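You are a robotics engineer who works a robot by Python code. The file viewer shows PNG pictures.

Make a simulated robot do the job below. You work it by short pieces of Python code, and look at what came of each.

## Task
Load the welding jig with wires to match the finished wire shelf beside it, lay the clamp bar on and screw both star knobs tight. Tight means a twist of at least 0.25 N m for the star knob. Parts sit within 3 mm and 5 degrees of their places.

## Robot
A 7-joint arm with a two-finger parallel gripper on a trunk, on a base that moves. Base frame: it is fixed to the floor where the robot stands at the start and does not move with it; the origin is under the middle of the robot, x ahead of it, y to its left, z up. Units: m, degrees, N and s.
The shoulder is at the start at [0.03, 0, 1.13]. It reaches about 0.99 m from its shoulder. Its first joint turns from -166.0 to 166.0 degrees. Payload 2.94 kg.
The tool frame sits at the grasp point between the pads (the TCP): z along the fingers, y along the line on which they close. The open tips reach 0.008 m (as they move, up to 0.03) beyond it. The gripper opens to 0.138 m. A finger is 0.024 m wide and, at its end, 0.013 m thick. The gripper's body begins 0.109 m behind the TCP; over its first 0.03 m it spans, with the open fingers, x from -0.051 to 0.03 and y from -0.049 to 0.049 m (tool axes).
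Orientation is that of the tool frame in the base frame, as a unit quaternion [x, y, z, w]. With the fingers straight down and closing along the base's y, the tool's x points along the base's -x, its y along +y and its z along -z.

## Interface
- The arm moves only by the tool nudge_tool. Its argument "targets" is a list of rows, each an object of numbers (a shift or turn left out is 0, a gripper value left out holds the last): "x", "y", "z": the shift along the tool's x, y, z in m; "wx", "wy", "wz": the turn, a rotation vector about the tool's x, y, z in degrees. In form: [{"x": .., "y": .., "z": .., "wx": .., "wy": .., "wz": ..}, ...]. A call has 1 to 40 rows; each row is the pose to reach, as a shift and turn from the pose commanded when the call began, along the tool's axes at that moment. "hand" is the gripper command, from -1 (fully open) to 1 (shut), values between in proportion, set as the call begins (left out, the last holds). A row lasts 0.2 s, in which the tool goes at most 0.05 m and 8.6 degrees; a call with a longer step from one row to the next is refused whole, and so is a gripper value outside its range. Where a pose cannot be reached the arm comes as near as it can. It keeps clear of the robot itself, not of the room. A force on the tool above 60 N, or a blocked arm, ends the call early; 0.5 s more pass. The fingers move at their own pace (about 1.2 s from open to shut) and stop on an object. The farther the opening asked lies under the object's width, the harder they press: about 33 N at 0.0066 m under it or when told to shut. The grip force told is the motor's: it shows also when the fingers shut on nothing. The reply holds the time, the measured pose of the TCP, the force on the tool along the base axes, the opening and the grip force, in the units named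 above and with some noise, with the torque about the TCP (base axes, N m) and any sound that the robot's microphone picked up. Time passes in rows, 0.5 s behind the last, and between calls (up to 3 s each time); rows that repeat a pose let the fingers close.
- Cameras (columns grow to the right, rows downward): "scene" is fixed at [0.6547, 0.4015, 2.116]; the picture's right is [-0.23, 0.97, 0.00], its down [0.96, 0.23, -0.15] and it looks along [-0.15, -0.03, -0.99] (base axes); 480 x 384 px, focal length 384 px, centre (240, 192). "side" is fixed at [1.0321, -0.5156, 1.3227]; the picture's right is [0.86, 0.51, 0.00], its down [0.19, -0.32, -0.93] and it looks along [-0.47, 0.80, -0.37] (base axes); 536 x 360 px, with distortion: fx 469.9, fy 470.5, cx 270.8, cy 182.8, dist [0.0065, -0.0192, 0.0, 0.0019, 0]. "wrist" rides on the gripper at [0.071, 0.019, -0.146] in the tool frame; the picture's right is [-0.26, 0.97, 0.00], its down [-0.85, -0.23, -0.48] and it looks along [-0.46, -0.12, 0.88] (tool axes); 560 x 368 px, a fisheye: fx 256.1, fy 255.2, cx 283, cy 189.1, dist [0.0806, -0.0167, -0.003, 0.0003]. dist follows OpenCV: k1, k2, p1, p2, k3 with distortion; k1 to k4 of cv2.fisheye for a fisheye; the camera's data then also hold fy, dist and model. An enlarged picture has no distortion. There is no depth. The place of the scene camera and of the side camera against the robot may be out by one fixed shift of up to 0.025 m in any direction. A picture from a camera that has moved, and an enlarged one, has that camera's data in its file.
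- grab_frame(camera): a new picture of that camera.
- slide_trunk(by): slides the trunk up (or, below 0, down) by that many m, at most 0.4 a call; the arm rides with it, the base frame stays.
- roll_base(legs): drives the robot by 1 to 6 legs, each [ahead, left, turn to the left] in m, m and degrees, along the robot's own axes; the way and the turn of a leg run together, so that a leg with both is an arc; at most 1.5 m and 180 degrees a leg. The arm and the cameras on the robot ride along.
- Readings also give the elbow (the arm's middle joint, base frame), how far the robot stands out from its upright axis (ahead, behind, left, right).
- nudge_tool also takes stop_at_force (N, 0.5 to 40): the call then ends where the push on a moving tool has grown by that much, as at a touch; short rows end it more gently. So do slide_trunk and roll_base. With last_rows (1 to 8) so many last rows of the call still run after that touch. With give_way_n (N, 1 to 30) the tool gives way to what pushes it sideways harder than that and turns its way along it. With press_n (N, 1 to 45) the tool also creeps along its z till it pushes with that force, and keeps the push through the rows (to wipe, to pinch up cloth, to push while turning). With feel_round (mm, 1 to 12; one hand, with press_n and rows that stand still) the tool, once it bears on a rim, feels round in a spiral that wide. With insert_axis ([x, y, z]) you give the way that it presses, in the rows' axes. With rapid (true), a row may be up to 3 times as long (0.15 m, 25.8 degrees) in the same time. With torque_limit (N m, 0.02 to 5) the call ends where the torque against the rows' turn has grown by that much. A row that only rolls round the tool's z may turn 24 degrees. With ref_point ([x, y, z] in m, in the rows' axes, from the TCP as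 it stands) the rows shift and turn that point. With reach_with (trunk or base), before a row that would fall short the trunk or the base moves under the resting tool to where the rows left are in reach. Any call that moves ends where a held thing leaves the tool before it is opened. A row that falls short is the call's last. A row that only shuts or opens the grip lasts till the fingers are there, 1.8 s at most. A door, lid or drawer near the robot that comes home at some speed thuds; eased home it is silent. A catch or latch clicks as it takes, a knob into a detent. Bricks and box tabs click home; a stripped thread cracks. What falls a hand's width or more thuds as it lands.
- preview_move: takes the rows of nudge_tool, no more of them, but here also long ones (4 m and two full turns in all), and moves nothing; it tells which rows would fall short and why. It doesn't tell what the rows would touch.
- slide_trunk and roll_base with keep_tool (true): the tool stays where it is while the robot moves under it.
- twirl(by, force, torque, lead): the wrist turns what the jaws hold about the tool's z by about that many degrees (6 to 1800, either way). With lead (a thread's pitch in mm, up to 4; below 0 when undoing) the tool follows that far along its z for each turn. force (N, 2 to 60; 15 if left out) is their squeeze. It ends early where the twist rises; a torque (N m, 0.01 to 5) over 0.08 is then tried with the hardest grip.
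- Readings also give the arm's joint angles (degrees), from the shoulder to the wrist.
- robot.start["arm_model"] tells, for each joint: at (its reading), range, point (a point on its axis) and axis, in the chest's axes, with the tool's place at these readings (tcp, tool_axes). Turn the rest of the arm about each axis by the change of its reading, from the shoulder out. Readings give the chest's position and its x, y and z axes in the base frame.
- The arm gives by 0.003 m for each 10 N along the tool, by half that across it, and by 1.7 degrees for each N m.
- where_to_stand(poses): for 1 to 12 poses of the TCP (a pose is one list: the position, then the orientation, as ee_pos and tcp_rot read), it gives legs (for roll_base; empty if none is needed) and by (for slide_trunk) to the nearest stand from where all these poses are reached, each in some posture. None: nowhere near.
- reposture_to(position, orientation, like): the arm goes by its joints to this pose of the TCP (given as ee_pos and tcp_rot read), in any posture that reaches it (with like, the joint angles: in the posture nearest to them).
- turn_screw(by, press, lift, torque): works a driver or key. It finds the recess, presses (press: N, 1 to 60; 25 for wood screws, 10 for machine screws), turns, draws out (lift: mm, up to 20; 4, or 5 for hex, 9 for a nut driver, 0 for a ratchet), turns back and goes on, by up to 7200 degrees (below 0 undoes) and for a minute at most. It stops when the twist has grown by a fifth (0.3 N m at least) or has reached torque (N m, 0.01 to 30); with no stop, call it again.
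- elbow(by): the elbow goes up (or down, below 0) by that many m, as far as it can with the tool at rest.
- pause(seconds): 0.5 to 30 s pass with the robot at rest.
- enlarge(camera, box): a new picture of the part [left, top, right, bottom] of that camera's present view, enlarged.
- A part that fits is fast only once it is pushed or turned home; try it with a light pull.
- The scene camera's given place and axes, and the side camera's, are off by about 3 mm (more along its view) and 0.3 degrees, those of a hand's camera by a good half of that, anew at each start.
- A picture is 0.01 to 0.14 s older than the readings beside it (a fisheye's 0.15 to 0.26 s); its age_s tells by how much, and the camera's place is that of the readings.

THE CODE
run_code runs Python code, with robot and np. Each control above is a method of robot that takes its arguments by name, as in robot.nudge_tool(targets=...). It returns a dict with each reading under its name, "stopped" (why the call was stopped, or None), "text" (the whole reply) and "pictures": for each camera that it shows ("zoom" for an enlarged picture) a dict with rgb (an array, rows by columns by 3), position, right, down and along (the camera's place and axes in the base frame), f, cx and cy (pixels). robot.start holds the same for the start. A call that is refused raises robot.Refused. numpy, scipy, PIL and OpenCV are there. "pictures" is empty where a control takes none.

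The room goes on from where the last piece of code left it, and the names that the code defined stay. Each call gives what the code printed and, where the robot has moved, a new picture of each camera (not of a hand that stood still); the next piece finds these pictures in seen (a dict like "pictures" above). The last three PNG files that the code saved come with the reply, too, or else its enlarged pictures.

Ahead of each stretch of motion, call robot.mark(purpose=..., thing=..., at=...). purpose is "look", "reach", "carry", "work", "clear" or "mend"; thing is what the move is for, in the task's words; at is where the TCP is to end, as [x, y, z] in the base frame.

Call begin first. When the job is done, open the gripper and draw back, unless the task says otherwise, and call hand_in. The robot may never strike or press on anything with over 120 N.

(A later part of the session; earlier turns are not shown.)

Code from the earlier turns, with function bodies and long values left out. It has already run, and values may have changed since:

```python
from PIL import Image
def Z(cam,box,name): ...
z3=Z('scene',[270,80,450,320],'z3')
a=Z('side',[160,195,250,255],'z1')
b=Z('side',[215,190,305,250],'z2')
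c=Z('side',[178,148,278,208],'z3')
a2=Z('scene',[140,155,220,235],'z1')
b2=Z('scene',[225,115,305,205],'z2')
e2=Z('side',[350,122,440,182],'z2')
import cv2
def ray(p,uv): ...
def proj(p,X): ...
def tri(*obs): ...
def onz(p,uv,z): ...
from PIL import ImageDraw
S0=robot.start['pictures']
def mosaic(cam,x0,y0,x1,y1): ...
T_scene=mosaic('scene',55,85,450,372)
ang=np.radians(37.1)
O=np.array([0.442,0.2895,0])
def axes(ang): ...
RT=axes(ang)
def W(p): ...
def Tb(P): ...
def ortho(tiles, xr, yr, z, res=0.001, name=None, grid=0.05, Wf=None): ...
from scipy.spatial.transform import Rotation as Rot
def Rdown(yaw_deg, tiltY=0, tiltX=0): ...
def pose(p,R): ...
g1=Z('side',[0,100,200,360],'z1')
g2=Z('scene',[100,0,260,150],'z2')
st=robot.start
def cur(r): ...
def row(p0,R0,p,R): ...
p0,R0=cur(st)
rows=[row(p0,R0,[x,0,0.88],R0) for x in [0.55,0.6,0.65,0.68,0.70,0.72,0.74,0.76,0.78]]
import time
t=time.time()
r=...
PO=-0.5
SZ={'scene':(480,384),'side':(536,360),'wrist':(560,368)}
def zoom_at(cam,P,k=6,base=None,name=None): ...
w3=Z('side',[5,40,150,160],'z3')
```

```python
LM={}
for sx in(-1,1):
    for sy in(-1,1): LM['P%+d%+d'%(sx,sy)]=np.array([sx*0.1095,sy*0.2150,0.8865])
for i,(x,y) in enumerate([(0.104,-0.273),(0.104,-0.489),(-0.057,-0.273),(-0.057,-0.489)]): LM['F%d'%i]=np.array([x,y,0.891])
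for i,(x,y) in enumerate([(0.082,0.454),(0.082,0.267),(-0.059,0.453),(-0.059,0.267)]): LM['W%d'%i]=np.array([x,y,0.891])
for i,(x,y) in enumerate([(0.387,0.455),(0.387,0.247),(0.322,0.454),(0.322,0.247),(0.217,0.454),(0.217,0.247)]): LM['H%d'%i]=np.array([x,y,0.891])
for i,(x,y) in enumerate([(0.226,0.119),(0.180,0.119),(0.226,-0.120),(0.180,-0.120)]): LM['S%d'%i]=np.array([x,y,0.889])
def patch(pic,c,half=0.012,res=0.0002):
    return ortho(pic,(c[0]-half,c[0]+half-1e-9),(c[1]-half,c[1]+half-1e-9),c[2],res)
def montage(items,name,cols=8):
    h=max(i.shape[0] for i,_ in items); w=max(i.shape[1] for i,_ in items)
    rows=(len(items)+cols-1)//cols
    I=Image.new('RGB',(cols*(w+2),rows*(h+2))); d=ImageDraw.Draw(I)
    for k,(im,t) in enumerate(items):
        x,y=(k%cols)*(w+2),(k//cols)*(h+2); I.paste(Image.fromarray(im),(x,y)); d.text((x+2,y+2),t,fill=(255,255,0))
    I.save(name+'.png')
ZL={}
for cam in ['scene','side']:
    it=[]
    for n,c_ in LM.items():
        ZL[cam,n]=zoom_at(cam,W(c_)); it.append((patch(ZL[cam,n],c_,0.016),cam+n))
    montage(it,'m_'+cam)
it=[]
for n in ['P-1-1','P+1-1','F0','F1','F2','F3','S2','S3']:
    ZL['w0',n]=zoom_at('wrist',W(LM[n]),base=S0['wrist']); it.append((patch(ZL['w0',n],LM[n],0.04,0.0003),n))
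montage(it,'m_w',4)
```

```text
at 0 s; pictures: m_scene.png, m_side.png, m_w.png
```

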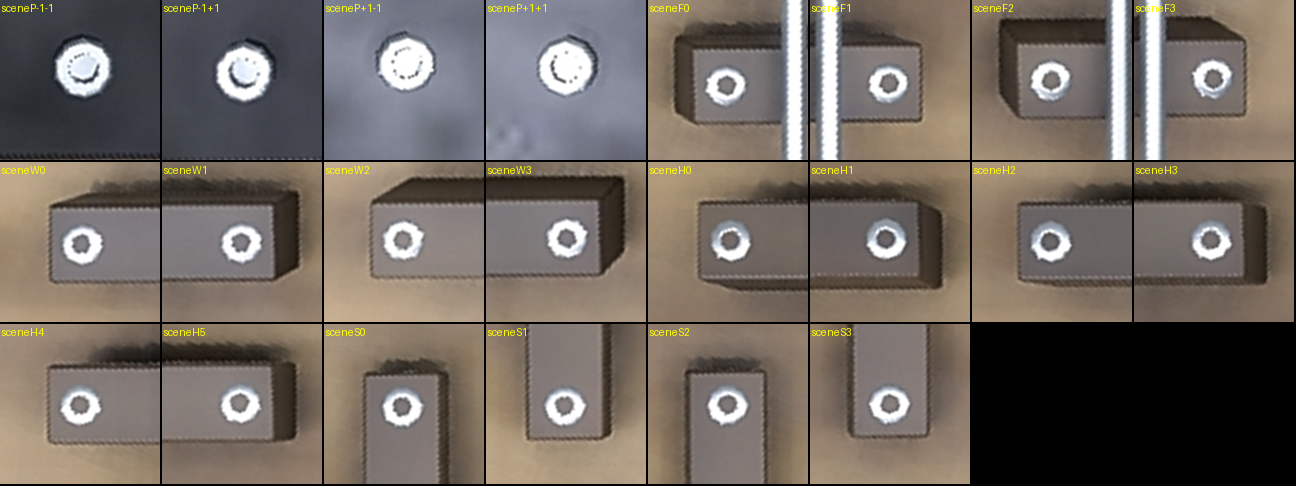

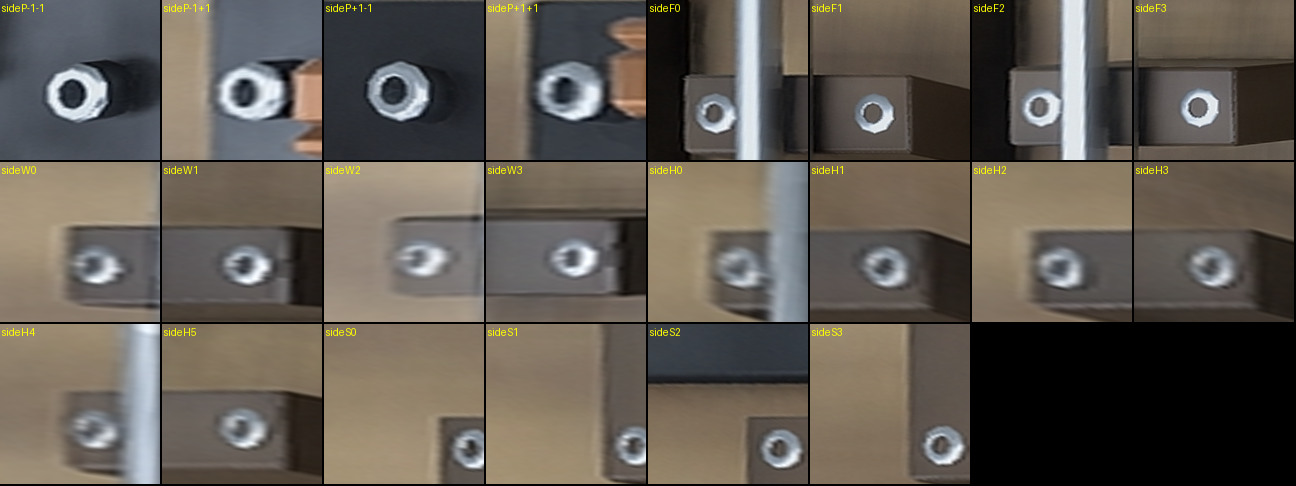

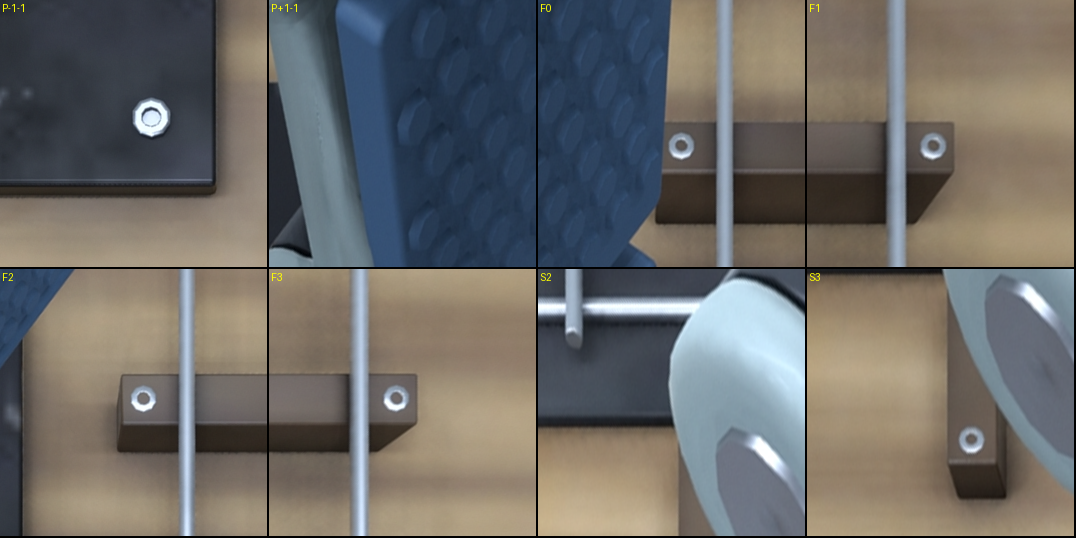

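```python
def ring(pic,c,plate,half=0.02,res=0.0002,search=0.014,solid=False):
    im=patch(pic,c,half,res); g=im[...,2].astype(np.float32)
    ro,ri=(0.0054,0.0027) if plate else (0.0037,0.0018)
    n=int((ro+0.0016)/res); yy,xx=np.mgrid[-n:n+1,-n:n+1]; rr=np.hypot(xx,yy)*res
    t=np.clip((ro-rr)/res/2+.5,0,1)*(np.clip((rr-ri)/res/2+.5,0,1) if not solid else 1)
    m=cv2.matchTemplate(g,t.astype(np.float32),cv2.TM_CCOEFF_NORMED)
    Y,X=np.mgrid[:m.shape[0],:m.shape[1]]
    mm=np.where(np.hypot(X+n-half/res,Y+n-half/res)*res<search,m,-1)
    i,j=np.unravel_index(mm.argmax(),m.shape)
    def sp(a,b,c_): 
        den=a-2*b+c_; return 0 if den==0 else 0.5*(a-c_)/den
    di=sp(m[i-1,j],m[i,j],m[i+1,j]) if 0<i<m.shape[0]-1 else 0
    dj=sp(m[i,j-1],m[i,j],m[i,j+1]) if 0<j<m.shape[1]-1 else 0
    p=np.array([c[0]+half-(i+di+n)*res,c[1]+half-(j+dj+n)*res,c[2]])
    return p,float(m[i,j])
OBS=[]  # (camkey, name, raw pic meta, uv, sigma_m)
def meta(p): return {k:v for k,v in p.items() if k!='rgb'}
for (cam,n),pic in ZL.items():
    if cam=='w0' and n in('P+1-1','S2'): continue
    c_=LM[n].copy()
    if cam=='side' and n[0]=='S': c_=c_+[-0.007,-0.012,0]
    if cam=='w0' and n[0]=='S': c_=c_+[-0.011,0,0]
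    p,s=ring(pic,c_,n[0]=='P',solid=(n[0]=='P' and cam=='scene'))
    print(cam,n,(p-LM[n])[:2]*1000,round(s,2))
    if s>0.55: OBS.append((cam,n,meta(pic),proj(pic,W(p))[0]))
```

```text
scene P-1-1 [ 2.2872 -0.5896] 0.94
scene P-1+1 [ 1.3566 -0.2699] 0.92
scene P+1-1 [ 3.2293 -0.3627] 0.86
scene P+1+1 [2.4299 0.1707] 0.82
scene F0 [-1.0933  0.4841] 0.93
scene F1 [-0.6875  0.384 ] 0.92
scene F2 [-0.0425  0.3444] 0.93
scene F3 [0.3745 0.3364] 0.91
scene W0 [-0.475  -0.3074] 0.94
scene W1 [-0.1189  0.229 ] 0.95
scene W2 [0.4054 0.282 ] 0.96
scene W3 [ 0.8135 -0.0869] 0.96
scene H0 [ 0.1822 -0.4693] 0.91
scene H1 [0.5355 0.8618] 0.92
scene H2 [0.0298 0.3616] 0.92
scene H3 [0.3398 0.6977] 0.92
scene H4 [-0.2634  0.0542] 0.93
scene H5 [0.1311 0.4839] 0.93
scene S0 [-0.586   0.4517] 0.94
scene S1 [-0.4006  0.3411] 0.94
scene S2 [-0.1481  0.1891] 0.93
scene S3 [-0.0097  0.1443] 0.94
side P-1-1 [-2.7707  1.2037] 0.81
side P-1+1 [-2.5548 -0.9199] 0.75
side P+1-1 [-2.2375  1.5039] 0.78
side P+1+1 [-2.3088 -0.4332] 0.73
side F0 [-6.7036  2.7901] 0.74
side F1 [-6.7189  3.2544] 0.86
side F2 [-5.4189  2.6167] 0.7
side F3 [-5.4946  3.029 ] 0.89
side W0 [-4.6509 -3.1767] 0.73
side W1 [-4.6655 -0.8741] 0.8
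side W2 [-3.199  -3.4268] 0.73
side W3 [-3.1777 -1.5965] 0.82
side H0 [-5.1908 -2.3358] 0.78
side H1 [-5.0379  0.8377] 0.85
side H2 [-5.1823 -1.7954] 0.81
side H3 [-5.0266  0.3948] 0.83
side H4 [-5.162 -2.843] 0.75
side H5 [-4.9672 -0.1997] 0.82
side S0 [ -9.094  -13.8305] 0.86
side S1 [ -8.4209 -14.024 ] 0.86
side S2 [ -8.9801 -10.5343] 0.89
side S3 [ -8.3132 -10.5159] 0.87
w0 P-1-1 [ 5.0484 -5.0844] 0.74
w0 F0 [-3.7576 -2.8303] 0.92
w0 F1 [-3.7871  2.3251] 0.9
w0 F2 [ 1.1597 -2.8817] 0.94
w0 F3 [1.2697 2.0073] 0.92
w0 S3 [-11.2644  -9.2131] 0.92
at 0 s; pictures: none, as the robot has not moved
```

```python
from scipy.optimize import least_squares
def Rc(p): return np.stack([p['right'],p['down'],p['along']],1)
def corr(p,t,r):
    R=Rc(p); U,_,Vt=np.linalg.svd(R); R=U@Vt
    R2=R@Rot.from_rotvec(r).as_matrix(); q=dict(p)
    q['position']=np.array(p['position'])+R@t; q['right'],q['down'],q['along']=R2[:,0],R2[:,1],R2[:,2]
    return q
CAL={}
LM0={k:v.copy() for k,v in LM.items()}
def BA(verbose=True,extra=None):
    global O,ang,RT,CAL
    names=sorted(LM); wk=sorted({o[0] for o in OBS if o[0] not in('scene','side')})
    O0=O.copy(); a0=ang
    def unpack(x):
        d={}; d['O']=O0+[x[0],x[1],0]; d['ang']=a0+x[2]
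        d['scene']=x[3:9]; d['side']=x[9:15]; d['wrist']=x[15:21]; d['shift']=x[21:24]
        i=24; d['wk']={k:x[i+6*j:i+6*j+6] for j,k in enumerate(wk)}; i+=6*len(wk)
        d['L']={n:LM[n]+x[i+3*j:i+3*j+3] for j,n in enumerate(names)}
        return d
    def f(x,rep=False):
        d=unpack(x); R=axes(d['ang']); r=[]; L=d['L']; out=[]
        for cam,n,p,uv in OBS:
            if cam in('scene','side'): q=corr(p,d[cam][:3],d[cam][3:])
            else:
                e=d['wrist']+d['wk'][cam]; q=corr(p,e[:3],e[3:])
            P=d['O']+R@L[n]; dist=np.linalg.norm(P-q['position'])
            e=(proj(q,P)[0]-uv)/p['f']*dist
            r+=list(e/(0.0002 if cam in('scene','side') else 0.00015)); out.append((cam,n,np.round(e*1000,2)))
        for cam in('scene','side'):
            tw=Rc(S0[cam])@d[cam][:3]-d['shift']; r+=list(tw/0.003)+list(d[cam][3:]/np.radians(0.25))
        r+=list(d['shift']/0.015)+list(d['wrist'][:3]/0.0015)+list(d['wrist'][3:]/np.radians(0.15))
        for k in wk: r+=list(d['wk'][k][:3]/0.0004)+list(d['wk'][k][3:]/np.radians(0.08))
        for g in 'PFWHS':
            zs=np.array([L[n][2] for n in names if n[0]==g]); r+=list((zs-zs.mean())/0.00005)
        pa,pb=L['P+1+1'][0],L['P+1+1'][1]
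        for sx in(-1,1):
            for sy in(-1,1):
                q=L['P%+d%+d'%(sx,sy)]; r+=[(q[0]-sx*pa)/0.00005,(q[1]-sy*pb)/0.00005]
        for a_,b_ in [('F0','F1'),('F2','F3'),('W0','W1'),('W2','W3'),('H0','H1'),('H2','H3'),('H4','H5'),('S0','S2'),('S1','S3')]: r.append((L[a_][0]-L[b_][0])/0.001)
        if extra: r+=list(extra(d))
        return out if rep else np.array(r)
    n=24+6*len(wk)+3*len(names)
    s=least_squares(f,np.zeros(n),x_scale=1e-3,loss='soft_l1',f_scale=2)
    d=unpack(s.x); O=d['O']; ang=d['ang']; RT=axes(ang)
    for k in names: LM[k]=d['L'][k]
    CAL={k:d[k] for k in('scene','side','wrist')}; CAL['wk']=d['wk']
    cov=np.linalg.inv(s.jac.T@s.jac); sd=np.sqrt(np.diag(cov))
    print('cost',s.cost,'O',O,'+-',sd[:2]*1000,'ang',np.degrees(ang),'+-',np.degrees(sd[2]),'zP',LM['P+1+1'],'+-',sd[24+6*len(wk)+3*names.index('P+1+1')+2]*1000)
    for k in('scene','side','wrist'): print(k,d[k][:3]*1000,np.degrees(d[k][3:]))
    print('shift',d['shift']*1000)
    if verbose:
        for k in names: print(k,LM[k]*1000)
        print([o for o in f(s.x,True) if np.abs(o[2]).max()>0.3])
def C(p,cam):
    e=CAL[cam]; return corr(p,e[:3],e[3:])
BA()
```

```text
cost 3.767485908621227 O [0.4522 0.2907 0.    ] +- [1.7893 2.0307] ang 37.06820326260669 +- 0.11828416826944634 zP [0.1097 0.2145 0.8787] +- 2.16826583800818
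scene [ 0.9567 10.6514 10.8917] [ 0.0733 -0.1404  0.1462]
side [12.3055 10.2687 -1.0628] [ 0.061  -0.0188  0.0959]
wrist [-0.0501 -0.0311 -0.1298] [-0.0461  0.0511  0.0655]
shift [ 10.49     2.514  -10.5294]
F0 [  99.784  -271.4828  883.1726]
F1 [  99.7356 -487.0662  883.1663]
F2 [ -59.8437 -271.4572  883.1703]
F3 [ -59.8387 -487.0752  883.1693]
H0 [384.1245 452.0697 883.1431]
H1 [384.1399 246.5047 883.1434]
H2 [319.2731 452.0605 883.1411]
H3 [319.2734 246.4565 883.1414]
H4 [214.45   451.9888 883.1345]
H5 [214.5016 246.4511 883.1388]
P+1+1 [109.6731 214.4989 878.6746]
P+1-1 [ 109.6741 -214.5033  878.6713]
P-1+1 [-109.675   214.5005  878.6828]
P-1-1 [-109.6712 -214.4946  878.6806]
S0 [222.4942 119.7278 875.0888]
S1 [176.606  119.7056 875.0886]
S2 [ 222.5144 -119.8079  875.0896]
S3 [ 176.5748 -119.7622  875.0895]
W0 [ 79.8322 452.0212 883.0713]
W1 [ 79.8229 266.4272 883.0712]
W2 [-59.8433 451.9324 883.0638]
W3 [-59.7915 266.4033 883.0696]
[('scene', 'P-1-1', array([2.35, 1.28])), ('scene', 'P-1+1', array([-1.07,  2.69])), ('scene', 'P+1-1', array([1.94, 0.26])), ('scene', 'P+1+1', array([-1.49,  1.76])), ('scene', 'F0', array([ 1.61, -4.43])), ('scene', 'F1', array([ 3.65, -5.66])), ('scene', 'F2', array([ 2.55, -2.2 ])), ('scene', 'F3', array([ 4.54, -3.06])), ('scene', 'W0', array([-5.38,  1.09])), ('scene', 'W1', array([-2.82, -0.02])), ('scene', 'W2', array([-3.55,  2.72])), ('scene', 'W3', array([-1.87,  2.06])), ('scene', 'H0', array([-7.78, -1.11])), ('scene', 'H1', array([-3.94, -2.75])), ('scene', 'H2', array([-6.48, -0.99])), ('scene', 'H3', array([-3.68, -2.11])), ('scene', 'H4', array([-6.08, -0.11])), ('scene', 'H5', array([-3.24, -1.22])), ('scene', 'S0', array([-2.37, -2.65])), ('scene', 'S1', array([-2.12, -2.06])), ('scene', 'S2', array([-0.27, -3.62])), ('scene',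 'S3', array([ 0.03, -3.08])), ('side', 'P-1-1', array([0.52, 6.83])), ('side', 'P-1+1', array([0.34, 7.73])), ('side', 'P+1-1', array([-0.04,  6.61])), ('side', 'P+1+1', array([0.26, 7.49])), ('side', 'F0', array([-4.49,  6.36])), ('side', 'F1', array([-5.02,  5.64])), ('side', 'F2', array([-2.45,  6.41])), ('side', 'F3', array([-2.48,  5.56])), ('side', 'W0', array([-1.92,  8.35])), ('side', 'W1', array([-2.03,  7.84])), ('side', 'W2', array([-0.43,  7.98])), ('side', 'W3', array([-0.4 ,  7.82])), ('side', 'H0', array([-2.57,  8.68])), ('side', 'H1', array([-3.21,  7.92])), ('side', 'H2', array([-2.6 ,  8.31])), ('side', 'H3', array([-2.97,  7.84])), ('side', 'H4', array([-2.33,  8.16])), ('side', 'H5', array([-2.55,  7.72])), ('side', 'S0', array([-4.07, 12.91])), ('side', 'S1', array([-3.72, 12.87])), ('side', 'S2', array([-4.19, 12.79])), ('side', 'S3', array([-3.93, 12.75])), ('w0', 'P-1-1', array([-2.31, -2.16])), ('w0', 'F0', array([-6.02, -8.41])), ('w0', 'F1', array([-3.58, -9.57])), ('w0', 'F2', array([-3.16, -5.85])), ('w0', 'F3', array([-1.04, -7.69])), ('w0', 'S3', array([-17.94, -10.28]))]
at 0 s; pictures: none, as the robot has not moved
```

```python
def onY(p,uv,Y):
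    o,d=ray(p,uv); o=Tb(o); d=d@RT; return o+d*(Y-o[1])/d[1]
def onX(p,uv,X):
    o,d=ray(p,uv); o=Tb(o); d=d@RT; return o+d*(X-o[0])/d[0]
def onZ(p,uv,z): return Tb(onz(p,uv,z))
def triB(*obs):
    X,e=tri(*obs); return Tb(X)*1000,[float(i) for i in e]
sc=lambda p:C(p,'scene'); sd=lambda p:C(p,'side'); wr=lambda p:C(p,'wrist')
print('stud near',triB((sc(a2),(146,228)),(sd(a),(422,139))))
print('post near top',triB((sc(a2),(152,233)),(sd(a),(424,199))))
print('stud far',triB((sc(b2),(306,152)),(sd(c),(258,35))))
print('post far top',triB((sc(b2),(303,159)),(sd(c),(259,73))))
print('rest',triB((sc(a2),(183,182)),(sd(a),(348,175))))
print('rest',triB((sc(a2),(211,248)),(sd(a),(494,168))))
print('bar hole',triB((sc(z3),(222,368)),(sd(e2),(402,304))))
print('bar hole',triB((sc(z3),(410,281.5)),(sd(e2),(121,54))))
TS=[sc(t) for t in T_scene]
_=ortho(TS,(-0.13,0.13),(-0.24,0.24),0.900,0.0003,'o1',0.02)
def elev(tiles,Y,xr,zr,res,name,grid=0.005):
    if isinstance(tiles,dict): tiles=[tiles]
    xs=np.arange(xr[0],xr[1],res); zs=np.arange(zr[1],zr[0],-res)
    ZZ,XX=np.meshgrid(zs,xs,indexing='ij'); P=W(np.stack([XX,np.full_like(XX,Y),ZZ],-1).reshape(-1,3))
    out=np.zeros(XX.shape+(3,),np.uint8); best=np.zeros(XX.shape)
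    for t in tiles:
        uv=proj(t,P).reshape(XX.shape+(2,)).astype(np.float32); h,w=t['rgb'].shape[:2]
        m=np.minimum(np.minimum(uv[...,0],w-1-uv[...,0]),np.minimum(uv[...,1],h-1-uv[...,1])); sel=m>best
        im=cv2.remap(t['rgb'],uv[...,0]+PO,uv[...,1]+PO,cv2.INTER_CUBIC); out[sel]=im[sel]; best[sel]=m[sel]
    I=Image.fromarray(out); d=ImageDraw.Draw(I)
    for z in np.arange(np.ceil(zr[0]/grid)*grid,zr[1],grid):
        r=(zr[1]-z)/res; d.line([(0,r),(8,r)],fill=(255,255,0)); d.text((10,r-5),'%.0f'%(z*1000),fill=(255,255,0))
    for x in np.arange(np.ceil(xr[0]/grid/2)*grid*2,xr[1],grid*2):
        cc=(x-xr[0])/res; d.line([(cc,0),(cc,8)],fill=(255,255,0)); d.text((cc-8,10),'%.0f'%(x*1000),fill=(255,255,0))
    if name: I.save(name+'.png')
    return np.array(I)
_=elev([sd(a)],-0.136,(-0.125,-0.045),(0.87,0.92),0.0001,'o2')
_=elev([sd(b)],-0.136,(0.045,0.125),(0.87,0.92),0.0001,'o3')
```

```text
stud near (array([   0.0012, -204.1493,  924.179 ]), [0.3, 0.3])
post near top (array([   0.181 , -204.7498,  903.2541]), [0.0, 0.0])
stud far (array([  0.4049, 204.4817, 923.7508]), [0.0, 0.0])
post far top (array([  0.2806, 204.2397, 903.7846]), [0.2, 0.2])
rest (array([ -23.9646, -173.9997,  897.6463]), [0.1, 0.1])
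rest (array([  23.9632, -173.8211,  897.3526]), [0.0, 0.0])
bar hole (array([497.9151, 109.9183, 875.3361]), [0.2, 0.2])
bar hole (array([498.9619, 519.1485, 875.5083]), [0.1, 0.1])
at 0 s; pictures: o1.png, o2.png, o3.png
```

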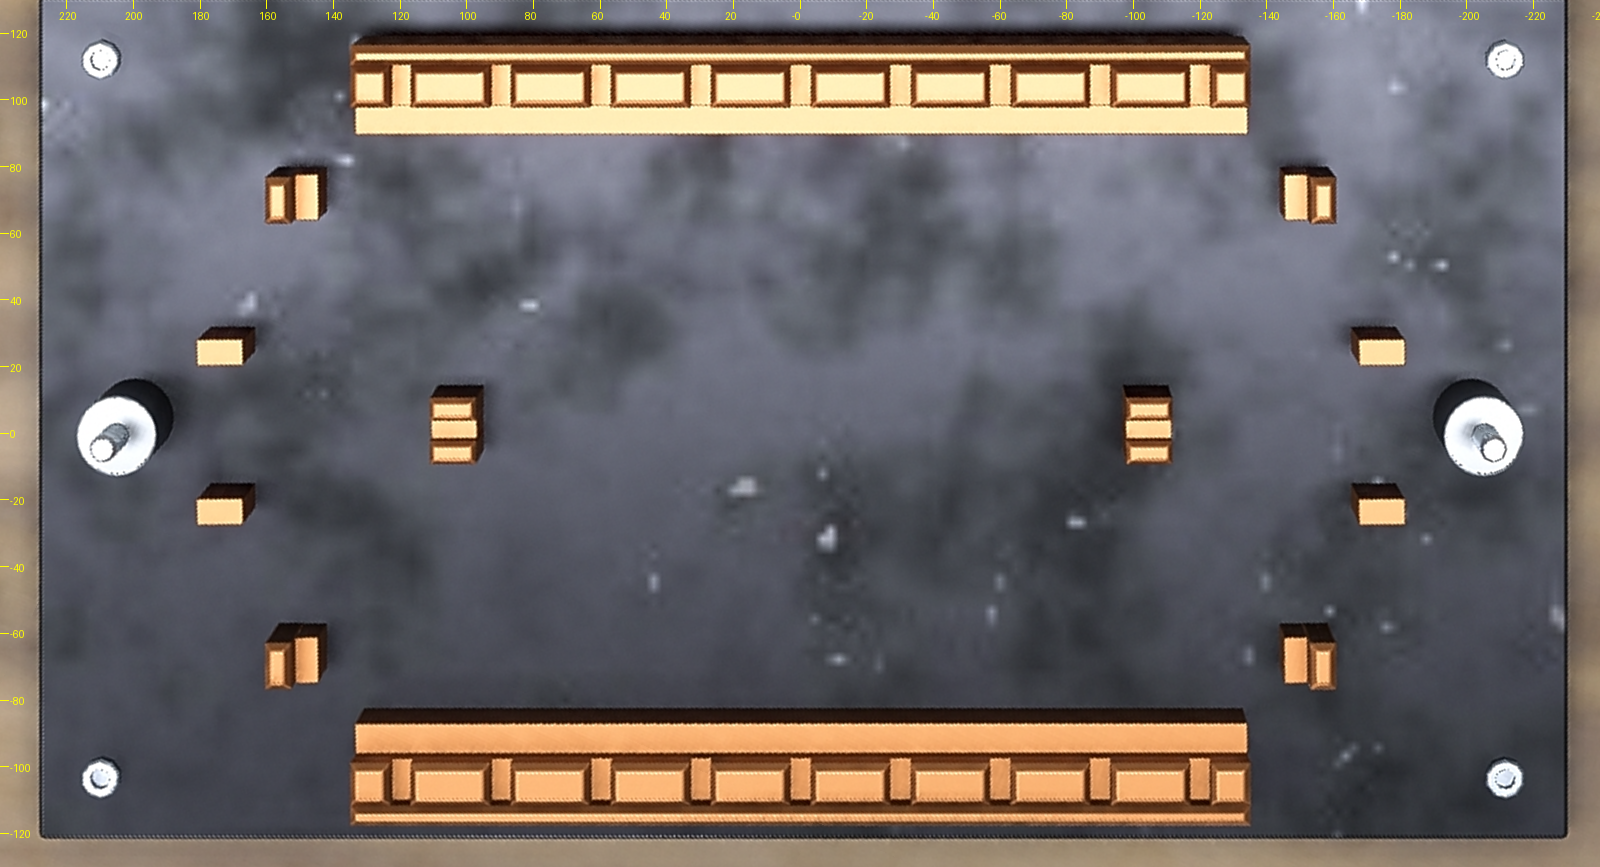

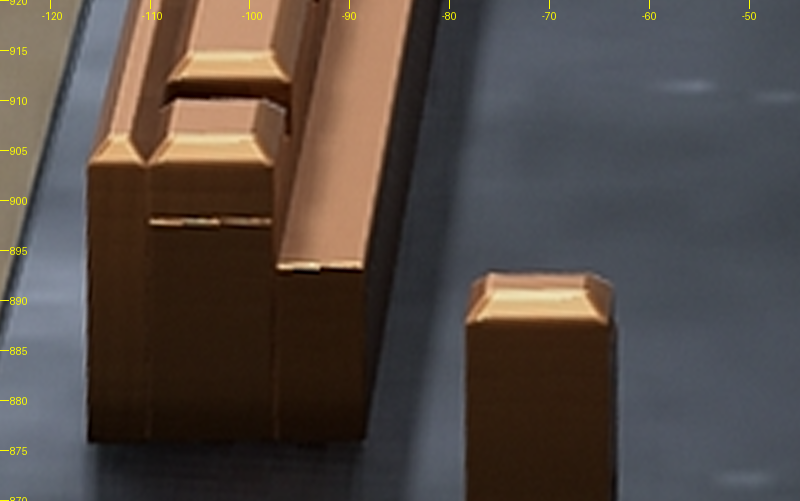

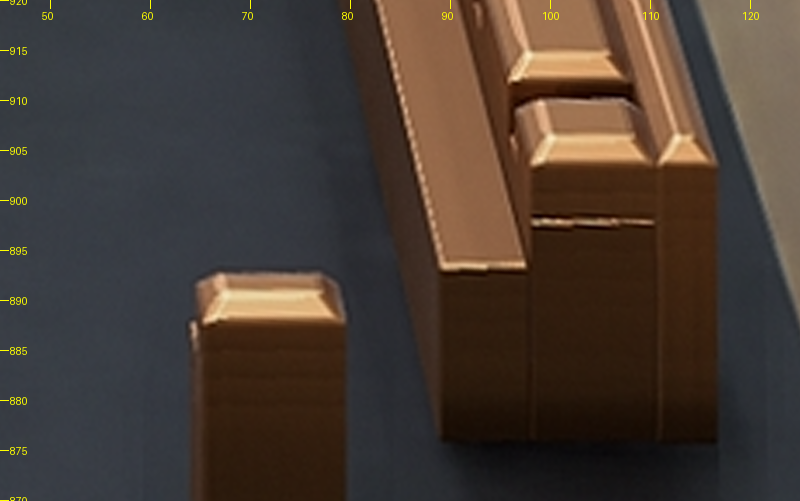

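```python
_=ortho(TS,(-0.15,0.19),(-0.50,-0.26),0.8852,0.0003,'o1',0.02)
_=ortho(TS,(-0.15,0.43),(0.24,0.47),0.8852,0.0004,'o2',0.02)
_=ortho(TS,(0.24,0.50),(-0.34,0.07),0.873,0.0004,'o3',0.02)
rs=[robot.grab_frame(camera='side') for i in range(6)]
print(rs[0]['text']); 
try:
    print(np.array([r['ee_pos'] for r in rs])); print(np.array([r['tcp_rot'] for r in rs]))
except Exception as e: print(e, rs[0].keys())
print([robot.grab_frame(camera='wrist')['pictures']['wrist']['position'] for i in range(4)])
```

```text
taken
'ee_pos' dict_keys(['stopped', 'text', 'taken', 'pictures'])
[array([ 0.395 , -0.0507,  1.2745]), array([ 0.395 , -0.0507,  1.2745]), array([ 0.395 , -0.0507,  1.2745]), array([ 0.395 , -0.0507,  1.2745])]
at 0 s; pictures: o1.png, o2.png, o3.png
```

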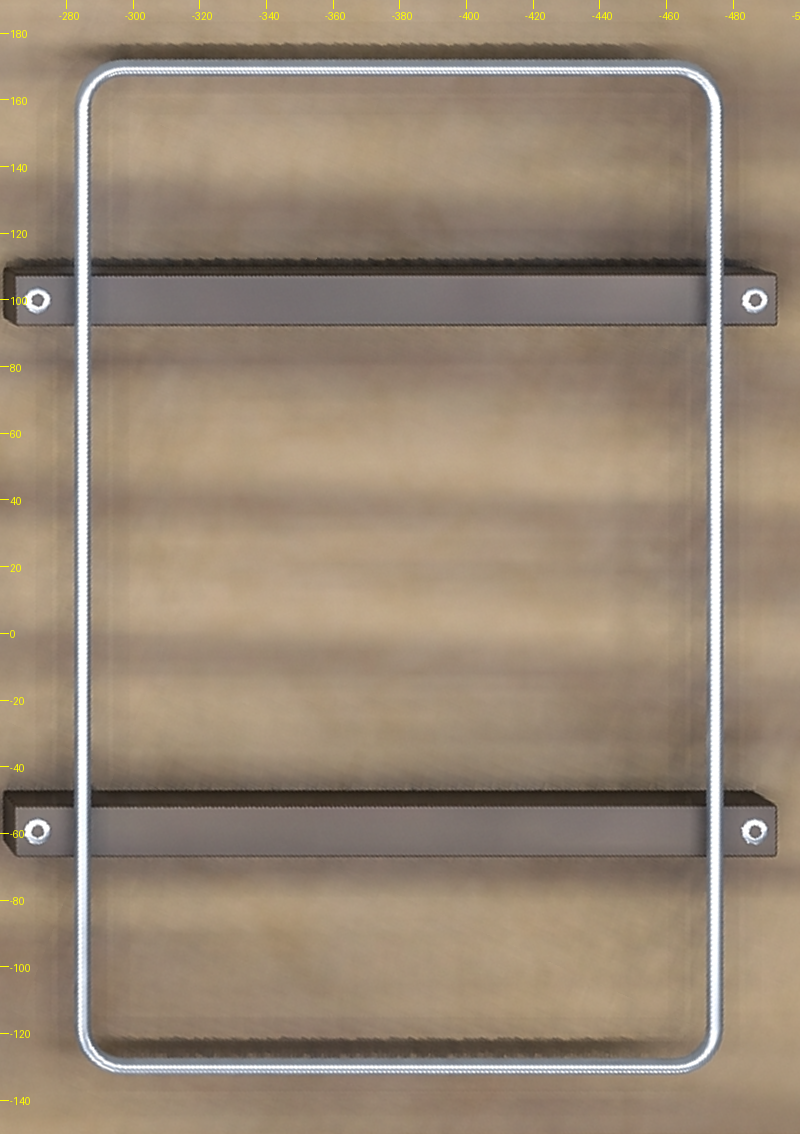

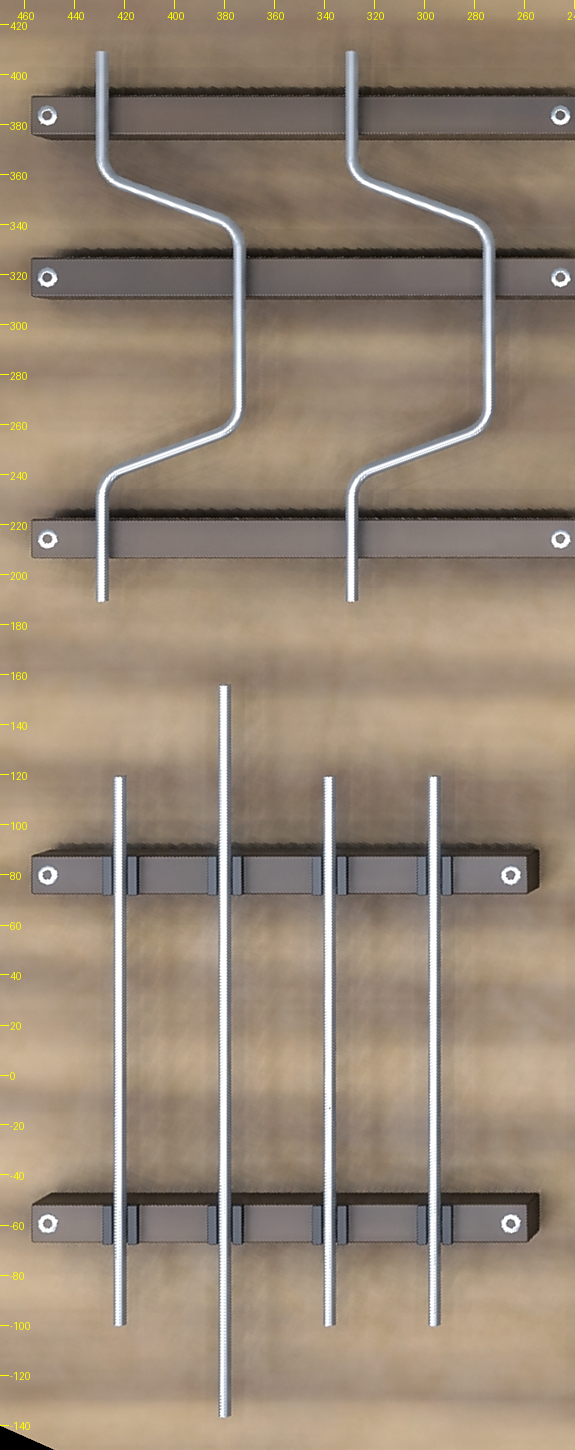

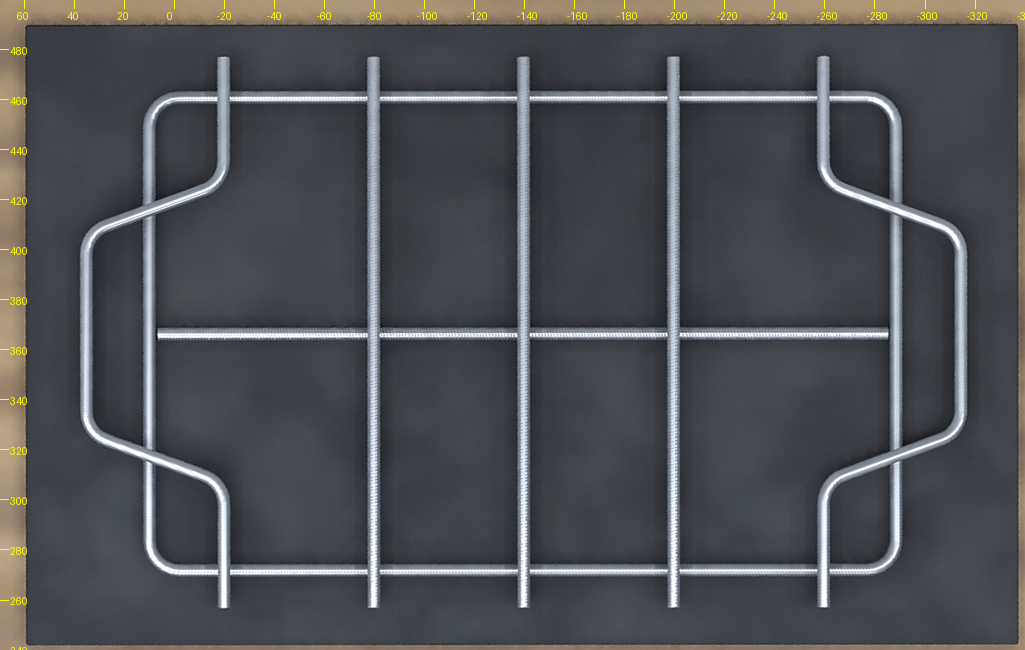

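```python
LAST=robot.start; LOG=[]
def hw(w): return float(np.clip(1-2*w/0.138,-1,1))
def RB(yaw,tY=0,tX=0): return Rdown(yaw,tY,tX)
def state(r=None):
    r=r or LAST; p,R=cur(r); Rb=RT.T@R; z=Rb[:,2]
    tY=np.degrees(np.arctan2(z[0],-z[2])); tX=np.degrees(np.arcsin(z[1]))
    M=(Rot.from_euler('y',-tY,degrees=True).as_matrix()@Rot.from_euler('x',tX,degrees=True).as_matrix()).T@Rb
    yaw=np.degrees(np.arctan2(-M[0,1],M[1,1]))
    return np.array([*Tb(p),yaw,tY,tX])
def show(r=None):
    r=r or LAST; s=state(r)
    print('t %.1f pos mm'%r['clock'],np.round(s[:3]*1000,1),'yaw/tY/tX',np.round(s[3:],2),'F',np.round(np.array(r['force'])@RT,2),'T',np.round(np.array(r['ft_torque'])@RT,3),'w',r['gripper_width'],'g',r['grip_force'],'stop',r['stopped'])
    print('   joints',r['joint angles'],'elbow',np.round(Tb(r['elbow']),3),'chest',np.round(Tb(r['chest position']),4))
    ex=[l for l in r['text'].split('\n') if l.split(':')[0] not in('clock','ee_pos','tcp_rot','force','ft_torque','gripper_width','grip_force','joint angles','elbow','trunk travel left (down, up)','robot x, y, heading','stands out','chest position','chest axes')]
    if ex: print('   ',ex)
def plan(wps,v=0.04,w=7.5,sm=2.0,s0=None,hold=0,pre=0):
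    # wps: [X,Y,z,yaw,tY,tX(,v)] in the bench frame; rows are relative to the present pose
    s0=state() if s0 is None else np.array(s0,float)
    pts=[s0.copy()]; ts=[0.0]
    for q in wps:
        q=list(q); vv=q[6] if len(q)>6 else v; q=np.array((q+[0,0])[:6],float)
        if len(pts)==1: pts[0][3]+=360*np.round((q[3]-pts[0][3])/360)
        d=q-pts[-1]; ts.append(ts[-1]+max(np.linalg.norm(d[:3])/vv,np.linalg.norm(d[3:])/w,1e-3)); pts.append(q)
    pts=np.array(pts); ts=np.array(ts); T=ts[-1]+sm; n=max(1,int(np.ceil(T)))
    k=np.linspace(-sm/2,sm/2,41); kw=np.cos(np.linspace(-np.pi/2,np.pi/2,41))+1e-9; kw/=kw.sum()
    p0=W(pts[0][:3]); R0=RB(*pts[0][3:]); rows=[]; path=[]
    for i in range(1,n+1):
        t=i*T/n-sm/2; q=np.array([np.interp(t+k,ts,pts[:,j])@kw for j in range(6)]); path.append(q)
        rows.append(row(p0,R0,W(q[:3]),RB(*q[3:])))
    return [dict(x=0.)]*pre+rows+[rows[-1]]*hold,np.array(path)
def go(wps,hand=None,v=0.04,w=7.5,sm=2.0,s0=None,hold=0,pre=0,**kw):
    global LAST
    rows,path=plan(wps,v,w,sm,s0,hold,pre)
    assert len(rows)<=40,len(rows)
    if hand is not None: kw['hand']=hand
    LAST=robot.nudge_tool(targets=rows,**kw); LOG.append(LAST); show(); return LAST
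def pv(wps,**kw):
    rows,path=plan(wps,**kw); print(len(rows),'rows:',robot.preview_move(targets=rows[:40])['text'])
def mark(purpose,thing,p): robot.mark(purpose=purpose,thing=thing,at=[round(float(i),4) for i in W(p[:3])])
print(state()); print(np.abs(RB(*state()[3:])-cur(LAST)[1]).max())
G=np.array([-0.1236,-0.2911])
wp=[[G[0],G[1],0.97,-135],[G[0],G[1],0.94,-135,0,0,0.02]]
pv(wp)
mark('reach','wire frame',[G[0],G[1],0.91])
go(wp,hand=hw(0.03))
```

```text
[ -0.206   -0.2958   1.1288 -37.0683  -0.0691  -0.0914]
2.220446049250313e-16
17 rows: every row is in reach
t 3.9 pos mm [-122.4 -291.8  938. ] yaw/tY/tX [-134.77   -0.02    0.23] F [-0.4 -0.2 -0.5] T [-0.026  0.032  0.   ] w 0.0298 g 0.1 stop None
   joints [-19.0, 34.5, -27.9, 100.3, 20.2, 50.5, 80.0] elbow [-0.301 -0.064  1.41 ] chest [-0.536   0.0392  1.13  ]
    ["joints allow a turn about the tool's z of: [120.0, -310.0]"]
at 4 s; pictures: scene, wrist, side
```

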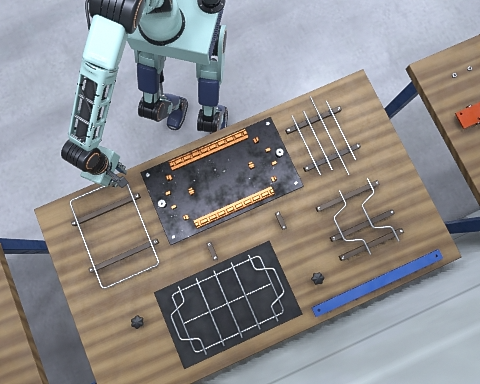

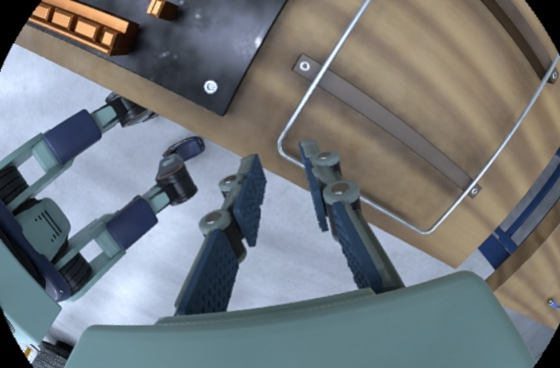

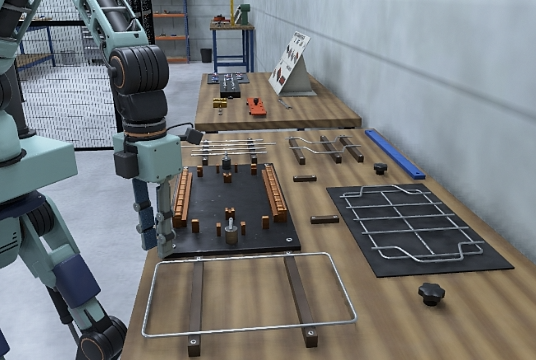

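```python
def add_wrist(key,names=None,mont=True,smin=0.7):
    base=robot.grab_frame(camera='wrist')['pictures']['wrist']; cb=wr(base); it=[]
    for n in (names or LM):
        P=W(LM[n]); d=P-cb['position']; d/=np.linalg.norm(d); uv=proj(cb,P)[0]
        if d@cb['along']<0.55 or not(15<uv[0]<545 and 15<uv[1]<290) or -d[2]<0.45: continue
        try: pic=zoom_at('wrist',P,base=cb)
        except robot.Refused as e: print(n,e); continue
        cp=wr(pic); best=None
        for solid in ([False,True] if n[0]=='P' else [False]):
            p,s=ring(cp,LM[n],n[0]=='P',half=0.014,search=0.006,solid=solid)
            if best is None or s>best[1]: best=(p,s)
        p,s=best; print(key,n,np.round((p-LM[n])[:2]*1000,2),round(s,2))
        im=patch(cp,LM[n],0.014).copy(); cv2.circle(im,(int(round(70-(p[1]-LM[n][1])/0.0002)),int(round(70-(p[0]-LM[n][0])/0.0002))),2,(255,0,0),-1); it.append((im,'%s %.2f'%(n,s)))
        if s>smin: OBS.append((key,n,meta(pic),proj(cp,W(p))[0]))
    if mont and it: montage(it,'m_w')
add_wrist('w1')
f1=Z('side',[120,205,200,265],'z1'); f2=Z('wrist',[215,115,355,255],'z2')
```

```text
w1 P-1-1 [ 4.97 -0.77] 0.91
w1 F2 [ 4.87 -0.59] 0.94
w1 F3 [ 4.69 -0.47] 0.84
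z1 (357, 536, 3) {'position': array([ 1.0321, -0.5156,  1.3227]), 'right': array([0.8591, 0.5118, 0.    ]), 'down': array([ 0.1913, -0.3211, -0.9275]), 'along': array([-0.4747,  0.7969, -0.3737]), 'f': 2798.4, 'cx': 928.6, 'cy': -131.9, 'age_s': 0.068}
z2 (560, 560, 3) {'position': array([0.5593, 0.0507, 1.0856]), 'right': array([ 0.9207, -0.3902, -0.0039]), 'down': array([-0.3416, -0.811 ,  0.4751]), 'along': array([-0.1886, -0.4361, -0.8799]), 'f': 980.6, 'cx': 271.6, 'cy': 296.9, 'age_s': 0.242}
at 4 s; pictures: m_w.png, z1.png, z2.png
```

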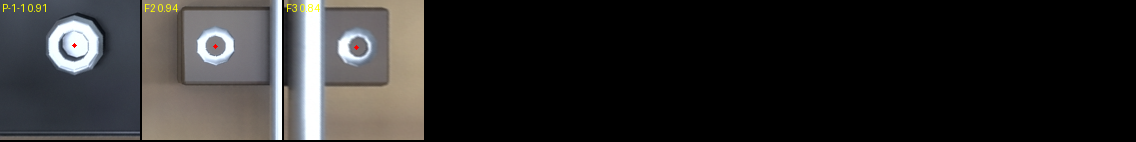

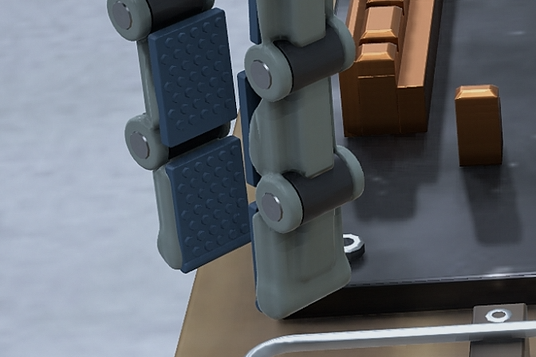

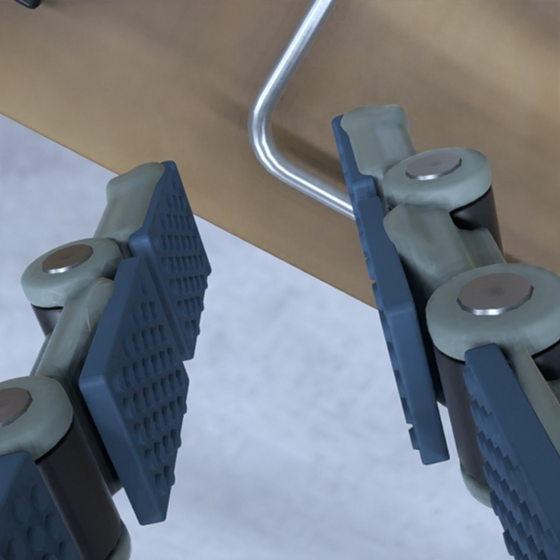

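```python
def ortR(R): U,_,Vt=np.linalg.svd(R); return U@Vt
for r_,p_ in[(robot.start,S0['wrist']),(LAST,seen['wrist']),(LAST,f2)]:
    p,R=cur(r_); print(R.T@(p_['position']-p), Rot.from_matrix(R.T@ortR(Rc(p_))).as_rotvec(degrees=True))
p,R=cur(LAST); HEt=R.T@(seen['wrist']['position']-p); HER=R.T@ortR(Rc(seen['wrist']))
def tool_of(p):
    R=ortR(Rc(p))@HER.T; return np.array(p['position'])-R@HEt,R
TOOL={'w0':tool_of(S0['wrist']),'w1':tool_of(f2)}
FOBS=[] # (cam, key, meta, uv, (sx,sy), width)
FOBS+= [('wrist','w1',meta(f2),np.array(uv,float),s,0.0298) for uv,s in[((175,161),(1,-1)),((212,273),(-1,-1)),((331,119),(1,1))]]
FOBS+= [('side','w1',meta(f1),np.array(uv,float),s,0.0298) for uv,s in[((251,240),(1,-1)),((183,274),(-1,-1))]]
PAD=np.array([0.012,0.0,0.028])
def BA(verbose=False):
    global O,ang,RT,CAL,PAD
    names=sorted(LM); wk=sorted(TOOL); O0=O.copy(); a0=ang; L0={k:v.copy() for k,v in LM.items()}
    def unpack(x):
        d={}; d['O']=O0+[x[0],x[1],0]; d['ang']=a0+x[2]
        d['scene']=x[3:9]; d['side']=x[9:15]; d['wrist']=x[15:21]; d['shift']=x[21:24]; d['pad']=np.array([0.012,0,0.028])+x[24:27]
        i=27; d['wk']={k:x[i+6*j:i+6*j+6] for j,k in enumerate(wk)}; i+=6*len(wk)
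        d['L']={n:L0[n]+x[i+3*j:i+3*j+3] for j,n in enumerate(names)}
        return d
    def f(x,rep=False):
        d=unpack(x); R=axes(d['ang']); r=[]; L=d['L']; out=[]; cams={}; tools={}
        for cam in('scene','side'): cams[cam]=corr(meta(S0[cam]),d[cam][:3],d[cam][3:])
        for k in wk:
            p,Rt=TOOL[k]; e=d['wk'][k]; p=p+e[:3]; Rt=Rot.from_rotvec(e[3:]).as_matrix()@Rt; tools[k]=(p,Rt); Rw=Rt@HER
            cams[k]=corr(dict(position=p+Rt@HEt,right=Rw[:,0],down=Rw[:,1],along=Rw[:,2]),d['wrist'][:3],d['wrist'][3:])
        def res(ck,p,uv,P):
            q=cams[ck]; v=P-q['position']; zc=v@q['along']; dist=np.linalg.norm(v)
            return (np.array([v@q['right'],v@q['down']])/zc-(uv-[p['cx'],p['cy']])/p['f'])*zc*zc/dist
        for cam,n,p,uv in OBS:
            e=res(cam,p,uv,d['O']+R@L[n]); r+=list(e/(0.0002 if cam in('scene','side') else 0.00015)); out.append((cam,n,np.round(e*1000,2)))
        for cam,k,p,uv,(sx,sy),wd in FOBS:
            pt,Rt=tools[k]; P=pt+Rt@np.array([sx*d['pad'][0],sy*(wd/2+d['pad'][1]),d['pad'][2]])
            e=res(k if cam=='wrist' else cam,p,uv,P); r+=list(e/0.0003); out.append((cam,k+str((sx,sy)),np.round(e*1000,2)))
        r+=list((d['pad']-[0.012,0,0.028])/[0.001,0.001,0.004])
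        for cam in('scene','side'):
            tw=Rc(S0[cam])@d[cam][:3]-d['shift']; r+=list(tw/0.003)+list(d[cam][3:]/np.radians(0.25))
        r+=list(d['shift']/0.015)+list(d['wrist'][:3]/0.002)+list(d['wrist'][3:]/np.radians(0.17))
        for k in wk: r+=list(d['wk'][k][:3]/0.0005)+list(d['wk'][k][3:]/np.radians(0.1))
        for g in 'PFWHS':
            zs=np.array([L[n][2] for n in names if n[0]==g]); r+=list((zs-zs.mean())/0.00005)
        pa,pb=L['P+1+1'][0],L['P+1+1'][1]; r+=[(pa-0.110)/0.0002,(pb-0.215)/0.0002]
        for sx in(-1,1):
            for sy in(-1,1):
                q=L['P%+d%+d'%(sx,sy)]; r+=[(q[0]-sx*pa)/0.00005,(q[1]-sy*pb)/0.00005]
        for a_,b_ in [('F0','F1'),('F2','F3'),('W0','W1'),('W2','W3'),('H0','H1'),('H2','H3'),('H4','H5'),('S0','S2'),('S1','S3')]: r.append((L[a_][0]-L[b_][0])/0.0003)
        return out if rep else np.array(r)
    n=27+6*len(wk)+3*len(names)
    s=least_squares(f,np.zeros(n),x_scale=1e-3,loss='soft_l1',f_scale=2,max_nfev=15)
    d=unpack(s.x); O=d['O']; ang=d['ang']; RT=axes(ang); PAD=d['pad']
    for k in names: LM[k]=d['L'][k]
    CAL={k:d[k] for k in('scene','side','wrist','wk')}
    cov=np.linalg.inv(s.jac.T@s.jac); sd_=np.sqrt(np.diag(cov))
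    print('cost',s.cost,'O',O,'+-',sd_[:2]*1000,'ang',np.degrees(ang),'+-',np.degrees(sd_[2]),'zP',LM['P+1+1'],'+-',sd_[27+6*len(wk)+3*names.index('P+1+1')+2]*1000)
    for k in('scene','side','wrist'): print(k,d[k][:3]*1000,np.degrees(d[k][3:]))
    for k in wk: print(k,d['wk'][k][:3]*1000,np.degrees(d['wk'][k][3:]))
    print('shift',d['shift']*1000,'pad',PAD*1000,'+-',sd_[24:27]*1000)
    if verbose:
        for k in names: print(k,LM[k]*1000)
    print([o for o in f(s.x,True) if np.abs(o[2]).max()>0.35])
t=time.time(); BA(True); print(time.time()-t); show()
```

```text
[ 0.0711  0.0185 -0.1457] [-19.9063 -25.9191 102.7116]
[ 0.0703  0.0193 -0.1475] [-19.8987 -26.0925 102.8111]
[ 0.0703  0.0193 -0.1475] [-19.8987 -26.0925 102.8111]
cost 48.76847045894247 O [0.4516 0.2921 0.    ] +- [1.2161 0.6714] ang 37.03075218675631 +- 0.12662378845542072 zP [0.1098 0.2149 0.8791] +- 1.9749348594555878
scene [0.179  3.7356 7.816 ] [-0.2342 -0.0288  0.1755]
side [11.1427  8.5922 -2.1578] [0.0345 0.0599 0.0382]
wrist [ 0.177   0.8095 -0.9043] [-0.0188  0.0391  0.0669]
w0 [-0.952   0.4303  0.3234] [ 0.0603 -0.0046 -0.0196]
w1 [-4.9363 -1.5007  0.1657] [-0.0177  0.0223 -0.0122]
shift [ 0.9445  0.1853 -1.2537] pad [12.1124  0.0522 24.691 ] +- [0.1815 0.1871 1.9215]
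F0 [  99.8393 -272.0011  883.8511]
F1 [  99.7781 -487.9167  883.8435]
F2 [ -59.9402 -271.9481  883.8363]
F3 [ -60.0472 -487.8703  883.8367]
H0 [385.1091 453.6354 883.6987]
H1 [385.0882 247.4548 883.7059]
H2 [320.0285 453.4694 883.695 ]
H3 [320.0008 247.3065 883.7021]
H4 [214.9077 453.1564 883.6864]
H5 [214.9166 247.147  883.6958]
P+1+1 [109.8299 214.9236 879.1105]
P+1-1 [ 109.8252 -214.923   879.1177]
P-1+1 [-109.8288  214.915   879.0985]
P-1-1 [-109.8237 -214.922   879.1077]
S0 [222.9187 120.0489 875.8186]
S1 [176.9158 119.9856 875.8163]
S2 [ 222.9017 -120.0496  875.8276]
S3 [ 176.8665 -119.993   875.8254]
W0 [ 79.9854 453.0939 883.3174]
W1 [ 79.9499 267.1352 883.3226]
W2 [-59.8964 452.6846 883.3054]
W3 [-59.891  266.9052 883.3146]
[('w1', 'P-1-1', array([-0.12, -0.38])), ('wrist', 'w1(-1, -1)', array([ 0.23, -0.4 ])), ('side', 'w1(-1, -1)', array([-0.36, -0.17]))]
5.930692434310913
t 3.9 pos mm [-122.6 -293.4  938. ] yaw/tY/tX [-134.73   -0.02    0.23] F [-0.4 -0.2 -0.5] T [-0.026  0.032  0.   ] w 0.0298 g 0.1 stop None
   joints [-19.0, 34.5, -27.9, 100.3, 20.2, 50.5, 80.0] elbow [-0.302 -0.066  1.41 ] chest [-0.5364  0.0373  1.13  ]
    ["joints allow a turn about the tool's z of: [120.0, -310.0]"]
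at 4 s; pictures: none, as the robot has not moved
```

```python
AM=robot.start['arm_model']
def fk(q):
    R=np.eye(3); t=np.zeros(3)
    for qi,q0,pt,ax in zip(q,AM['at'],AM['point'],AM['axis']):
        Ri=Rot.from_rotvec(np.array(ax)/np.linalg.norm(ax)*np.radians(qi-q0)).as_matrix(); pt=np.array(pt)
        t=t+R@(pt-Ri@pt); R=R@Ri
    return R@np.array(AM['tcp'])+t, R@np.array(AM['tool_axes']).T
def fkw(r):
    p,R=fk(r['joint angles']); A=np.array(r['chest axes']).T; return np.array(r['chest position'])+A@p,A@R
for r_ in(robot.start,LAST): print(fkw(r_)[0],r_['ee_pos'],r_['chest position'],r_['robot x, y, heading'],r_['chest axes'])
HEt=np.array([0.071,0.0187,-0.1458])
print('cam-derived',tool_of(S0['wrist'])[0],tool_of(f2)[0])
# start pose: pad corners in the side view
p,R=cur(robot.start)
for s in[(1,1),(-1,1),(1,-1),(-1,-1)]: print(s,proj(sd(w3),p+R@[s[0]*0.012,s[1]*0.069,0.008]))
I=Image.fromarray(w3['rgb']).crop((340,160,460,280)).resize((720,720),Image.BICUBIC); I.save('o1.png')
g3=zoom_at('scene',W([-0.123,-0.293,0.92]),name='o2')
p,R=cur(LAST)
for s in[(1,1),(-1,1),(1,-1),(-1,-1)]: print(s,proj(sc(g3),p+R@[s[0]*0.012,s[1]*0.0149,0.025]))
```

```text
[ 0.4676 -0.0705  1.1282] [0.4661, -0.0695, 1.1288] [0.0008, -0.0011, 1.13] [-0.0022, 0.0002, 0.1] [[1.0, 0.0, 0.0], [0.0, 1.0, 0.0], [0.0, 0.0, 1.0]]
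[ 0.5305 -0.0185  0.9382] [0.5304, -0.0159, 0.938] [0.0009, -0.0011, 1.13] [-0.0022, 0.0002, 0.1] [[1.0, 0.0, -0.0001], [0.0, 1.0, 0.0], [0.0001, 0.0, 1.0]]
cam-derived [ 0.4658 -0.0693  1.1286] [ 0.5309 -0.0167  0.9397]
(1, 1) [[372.9735 248.1058]]
(-1, 1) [[404.5468 253.9265]]
(1, -1) [[146.2417 312.5258]]
(-1, -1) [[179.2189 320.4908]]
(1, 1) [[252.9699 215.1236]]
(-1, 1) [[211.0851 199.1359]]
(1, -1) [[275.4054 162.9508]]
(-1, -1) [[233.6334 147.0728]]
at 4 s; pictures: o1.png, o2.png
```

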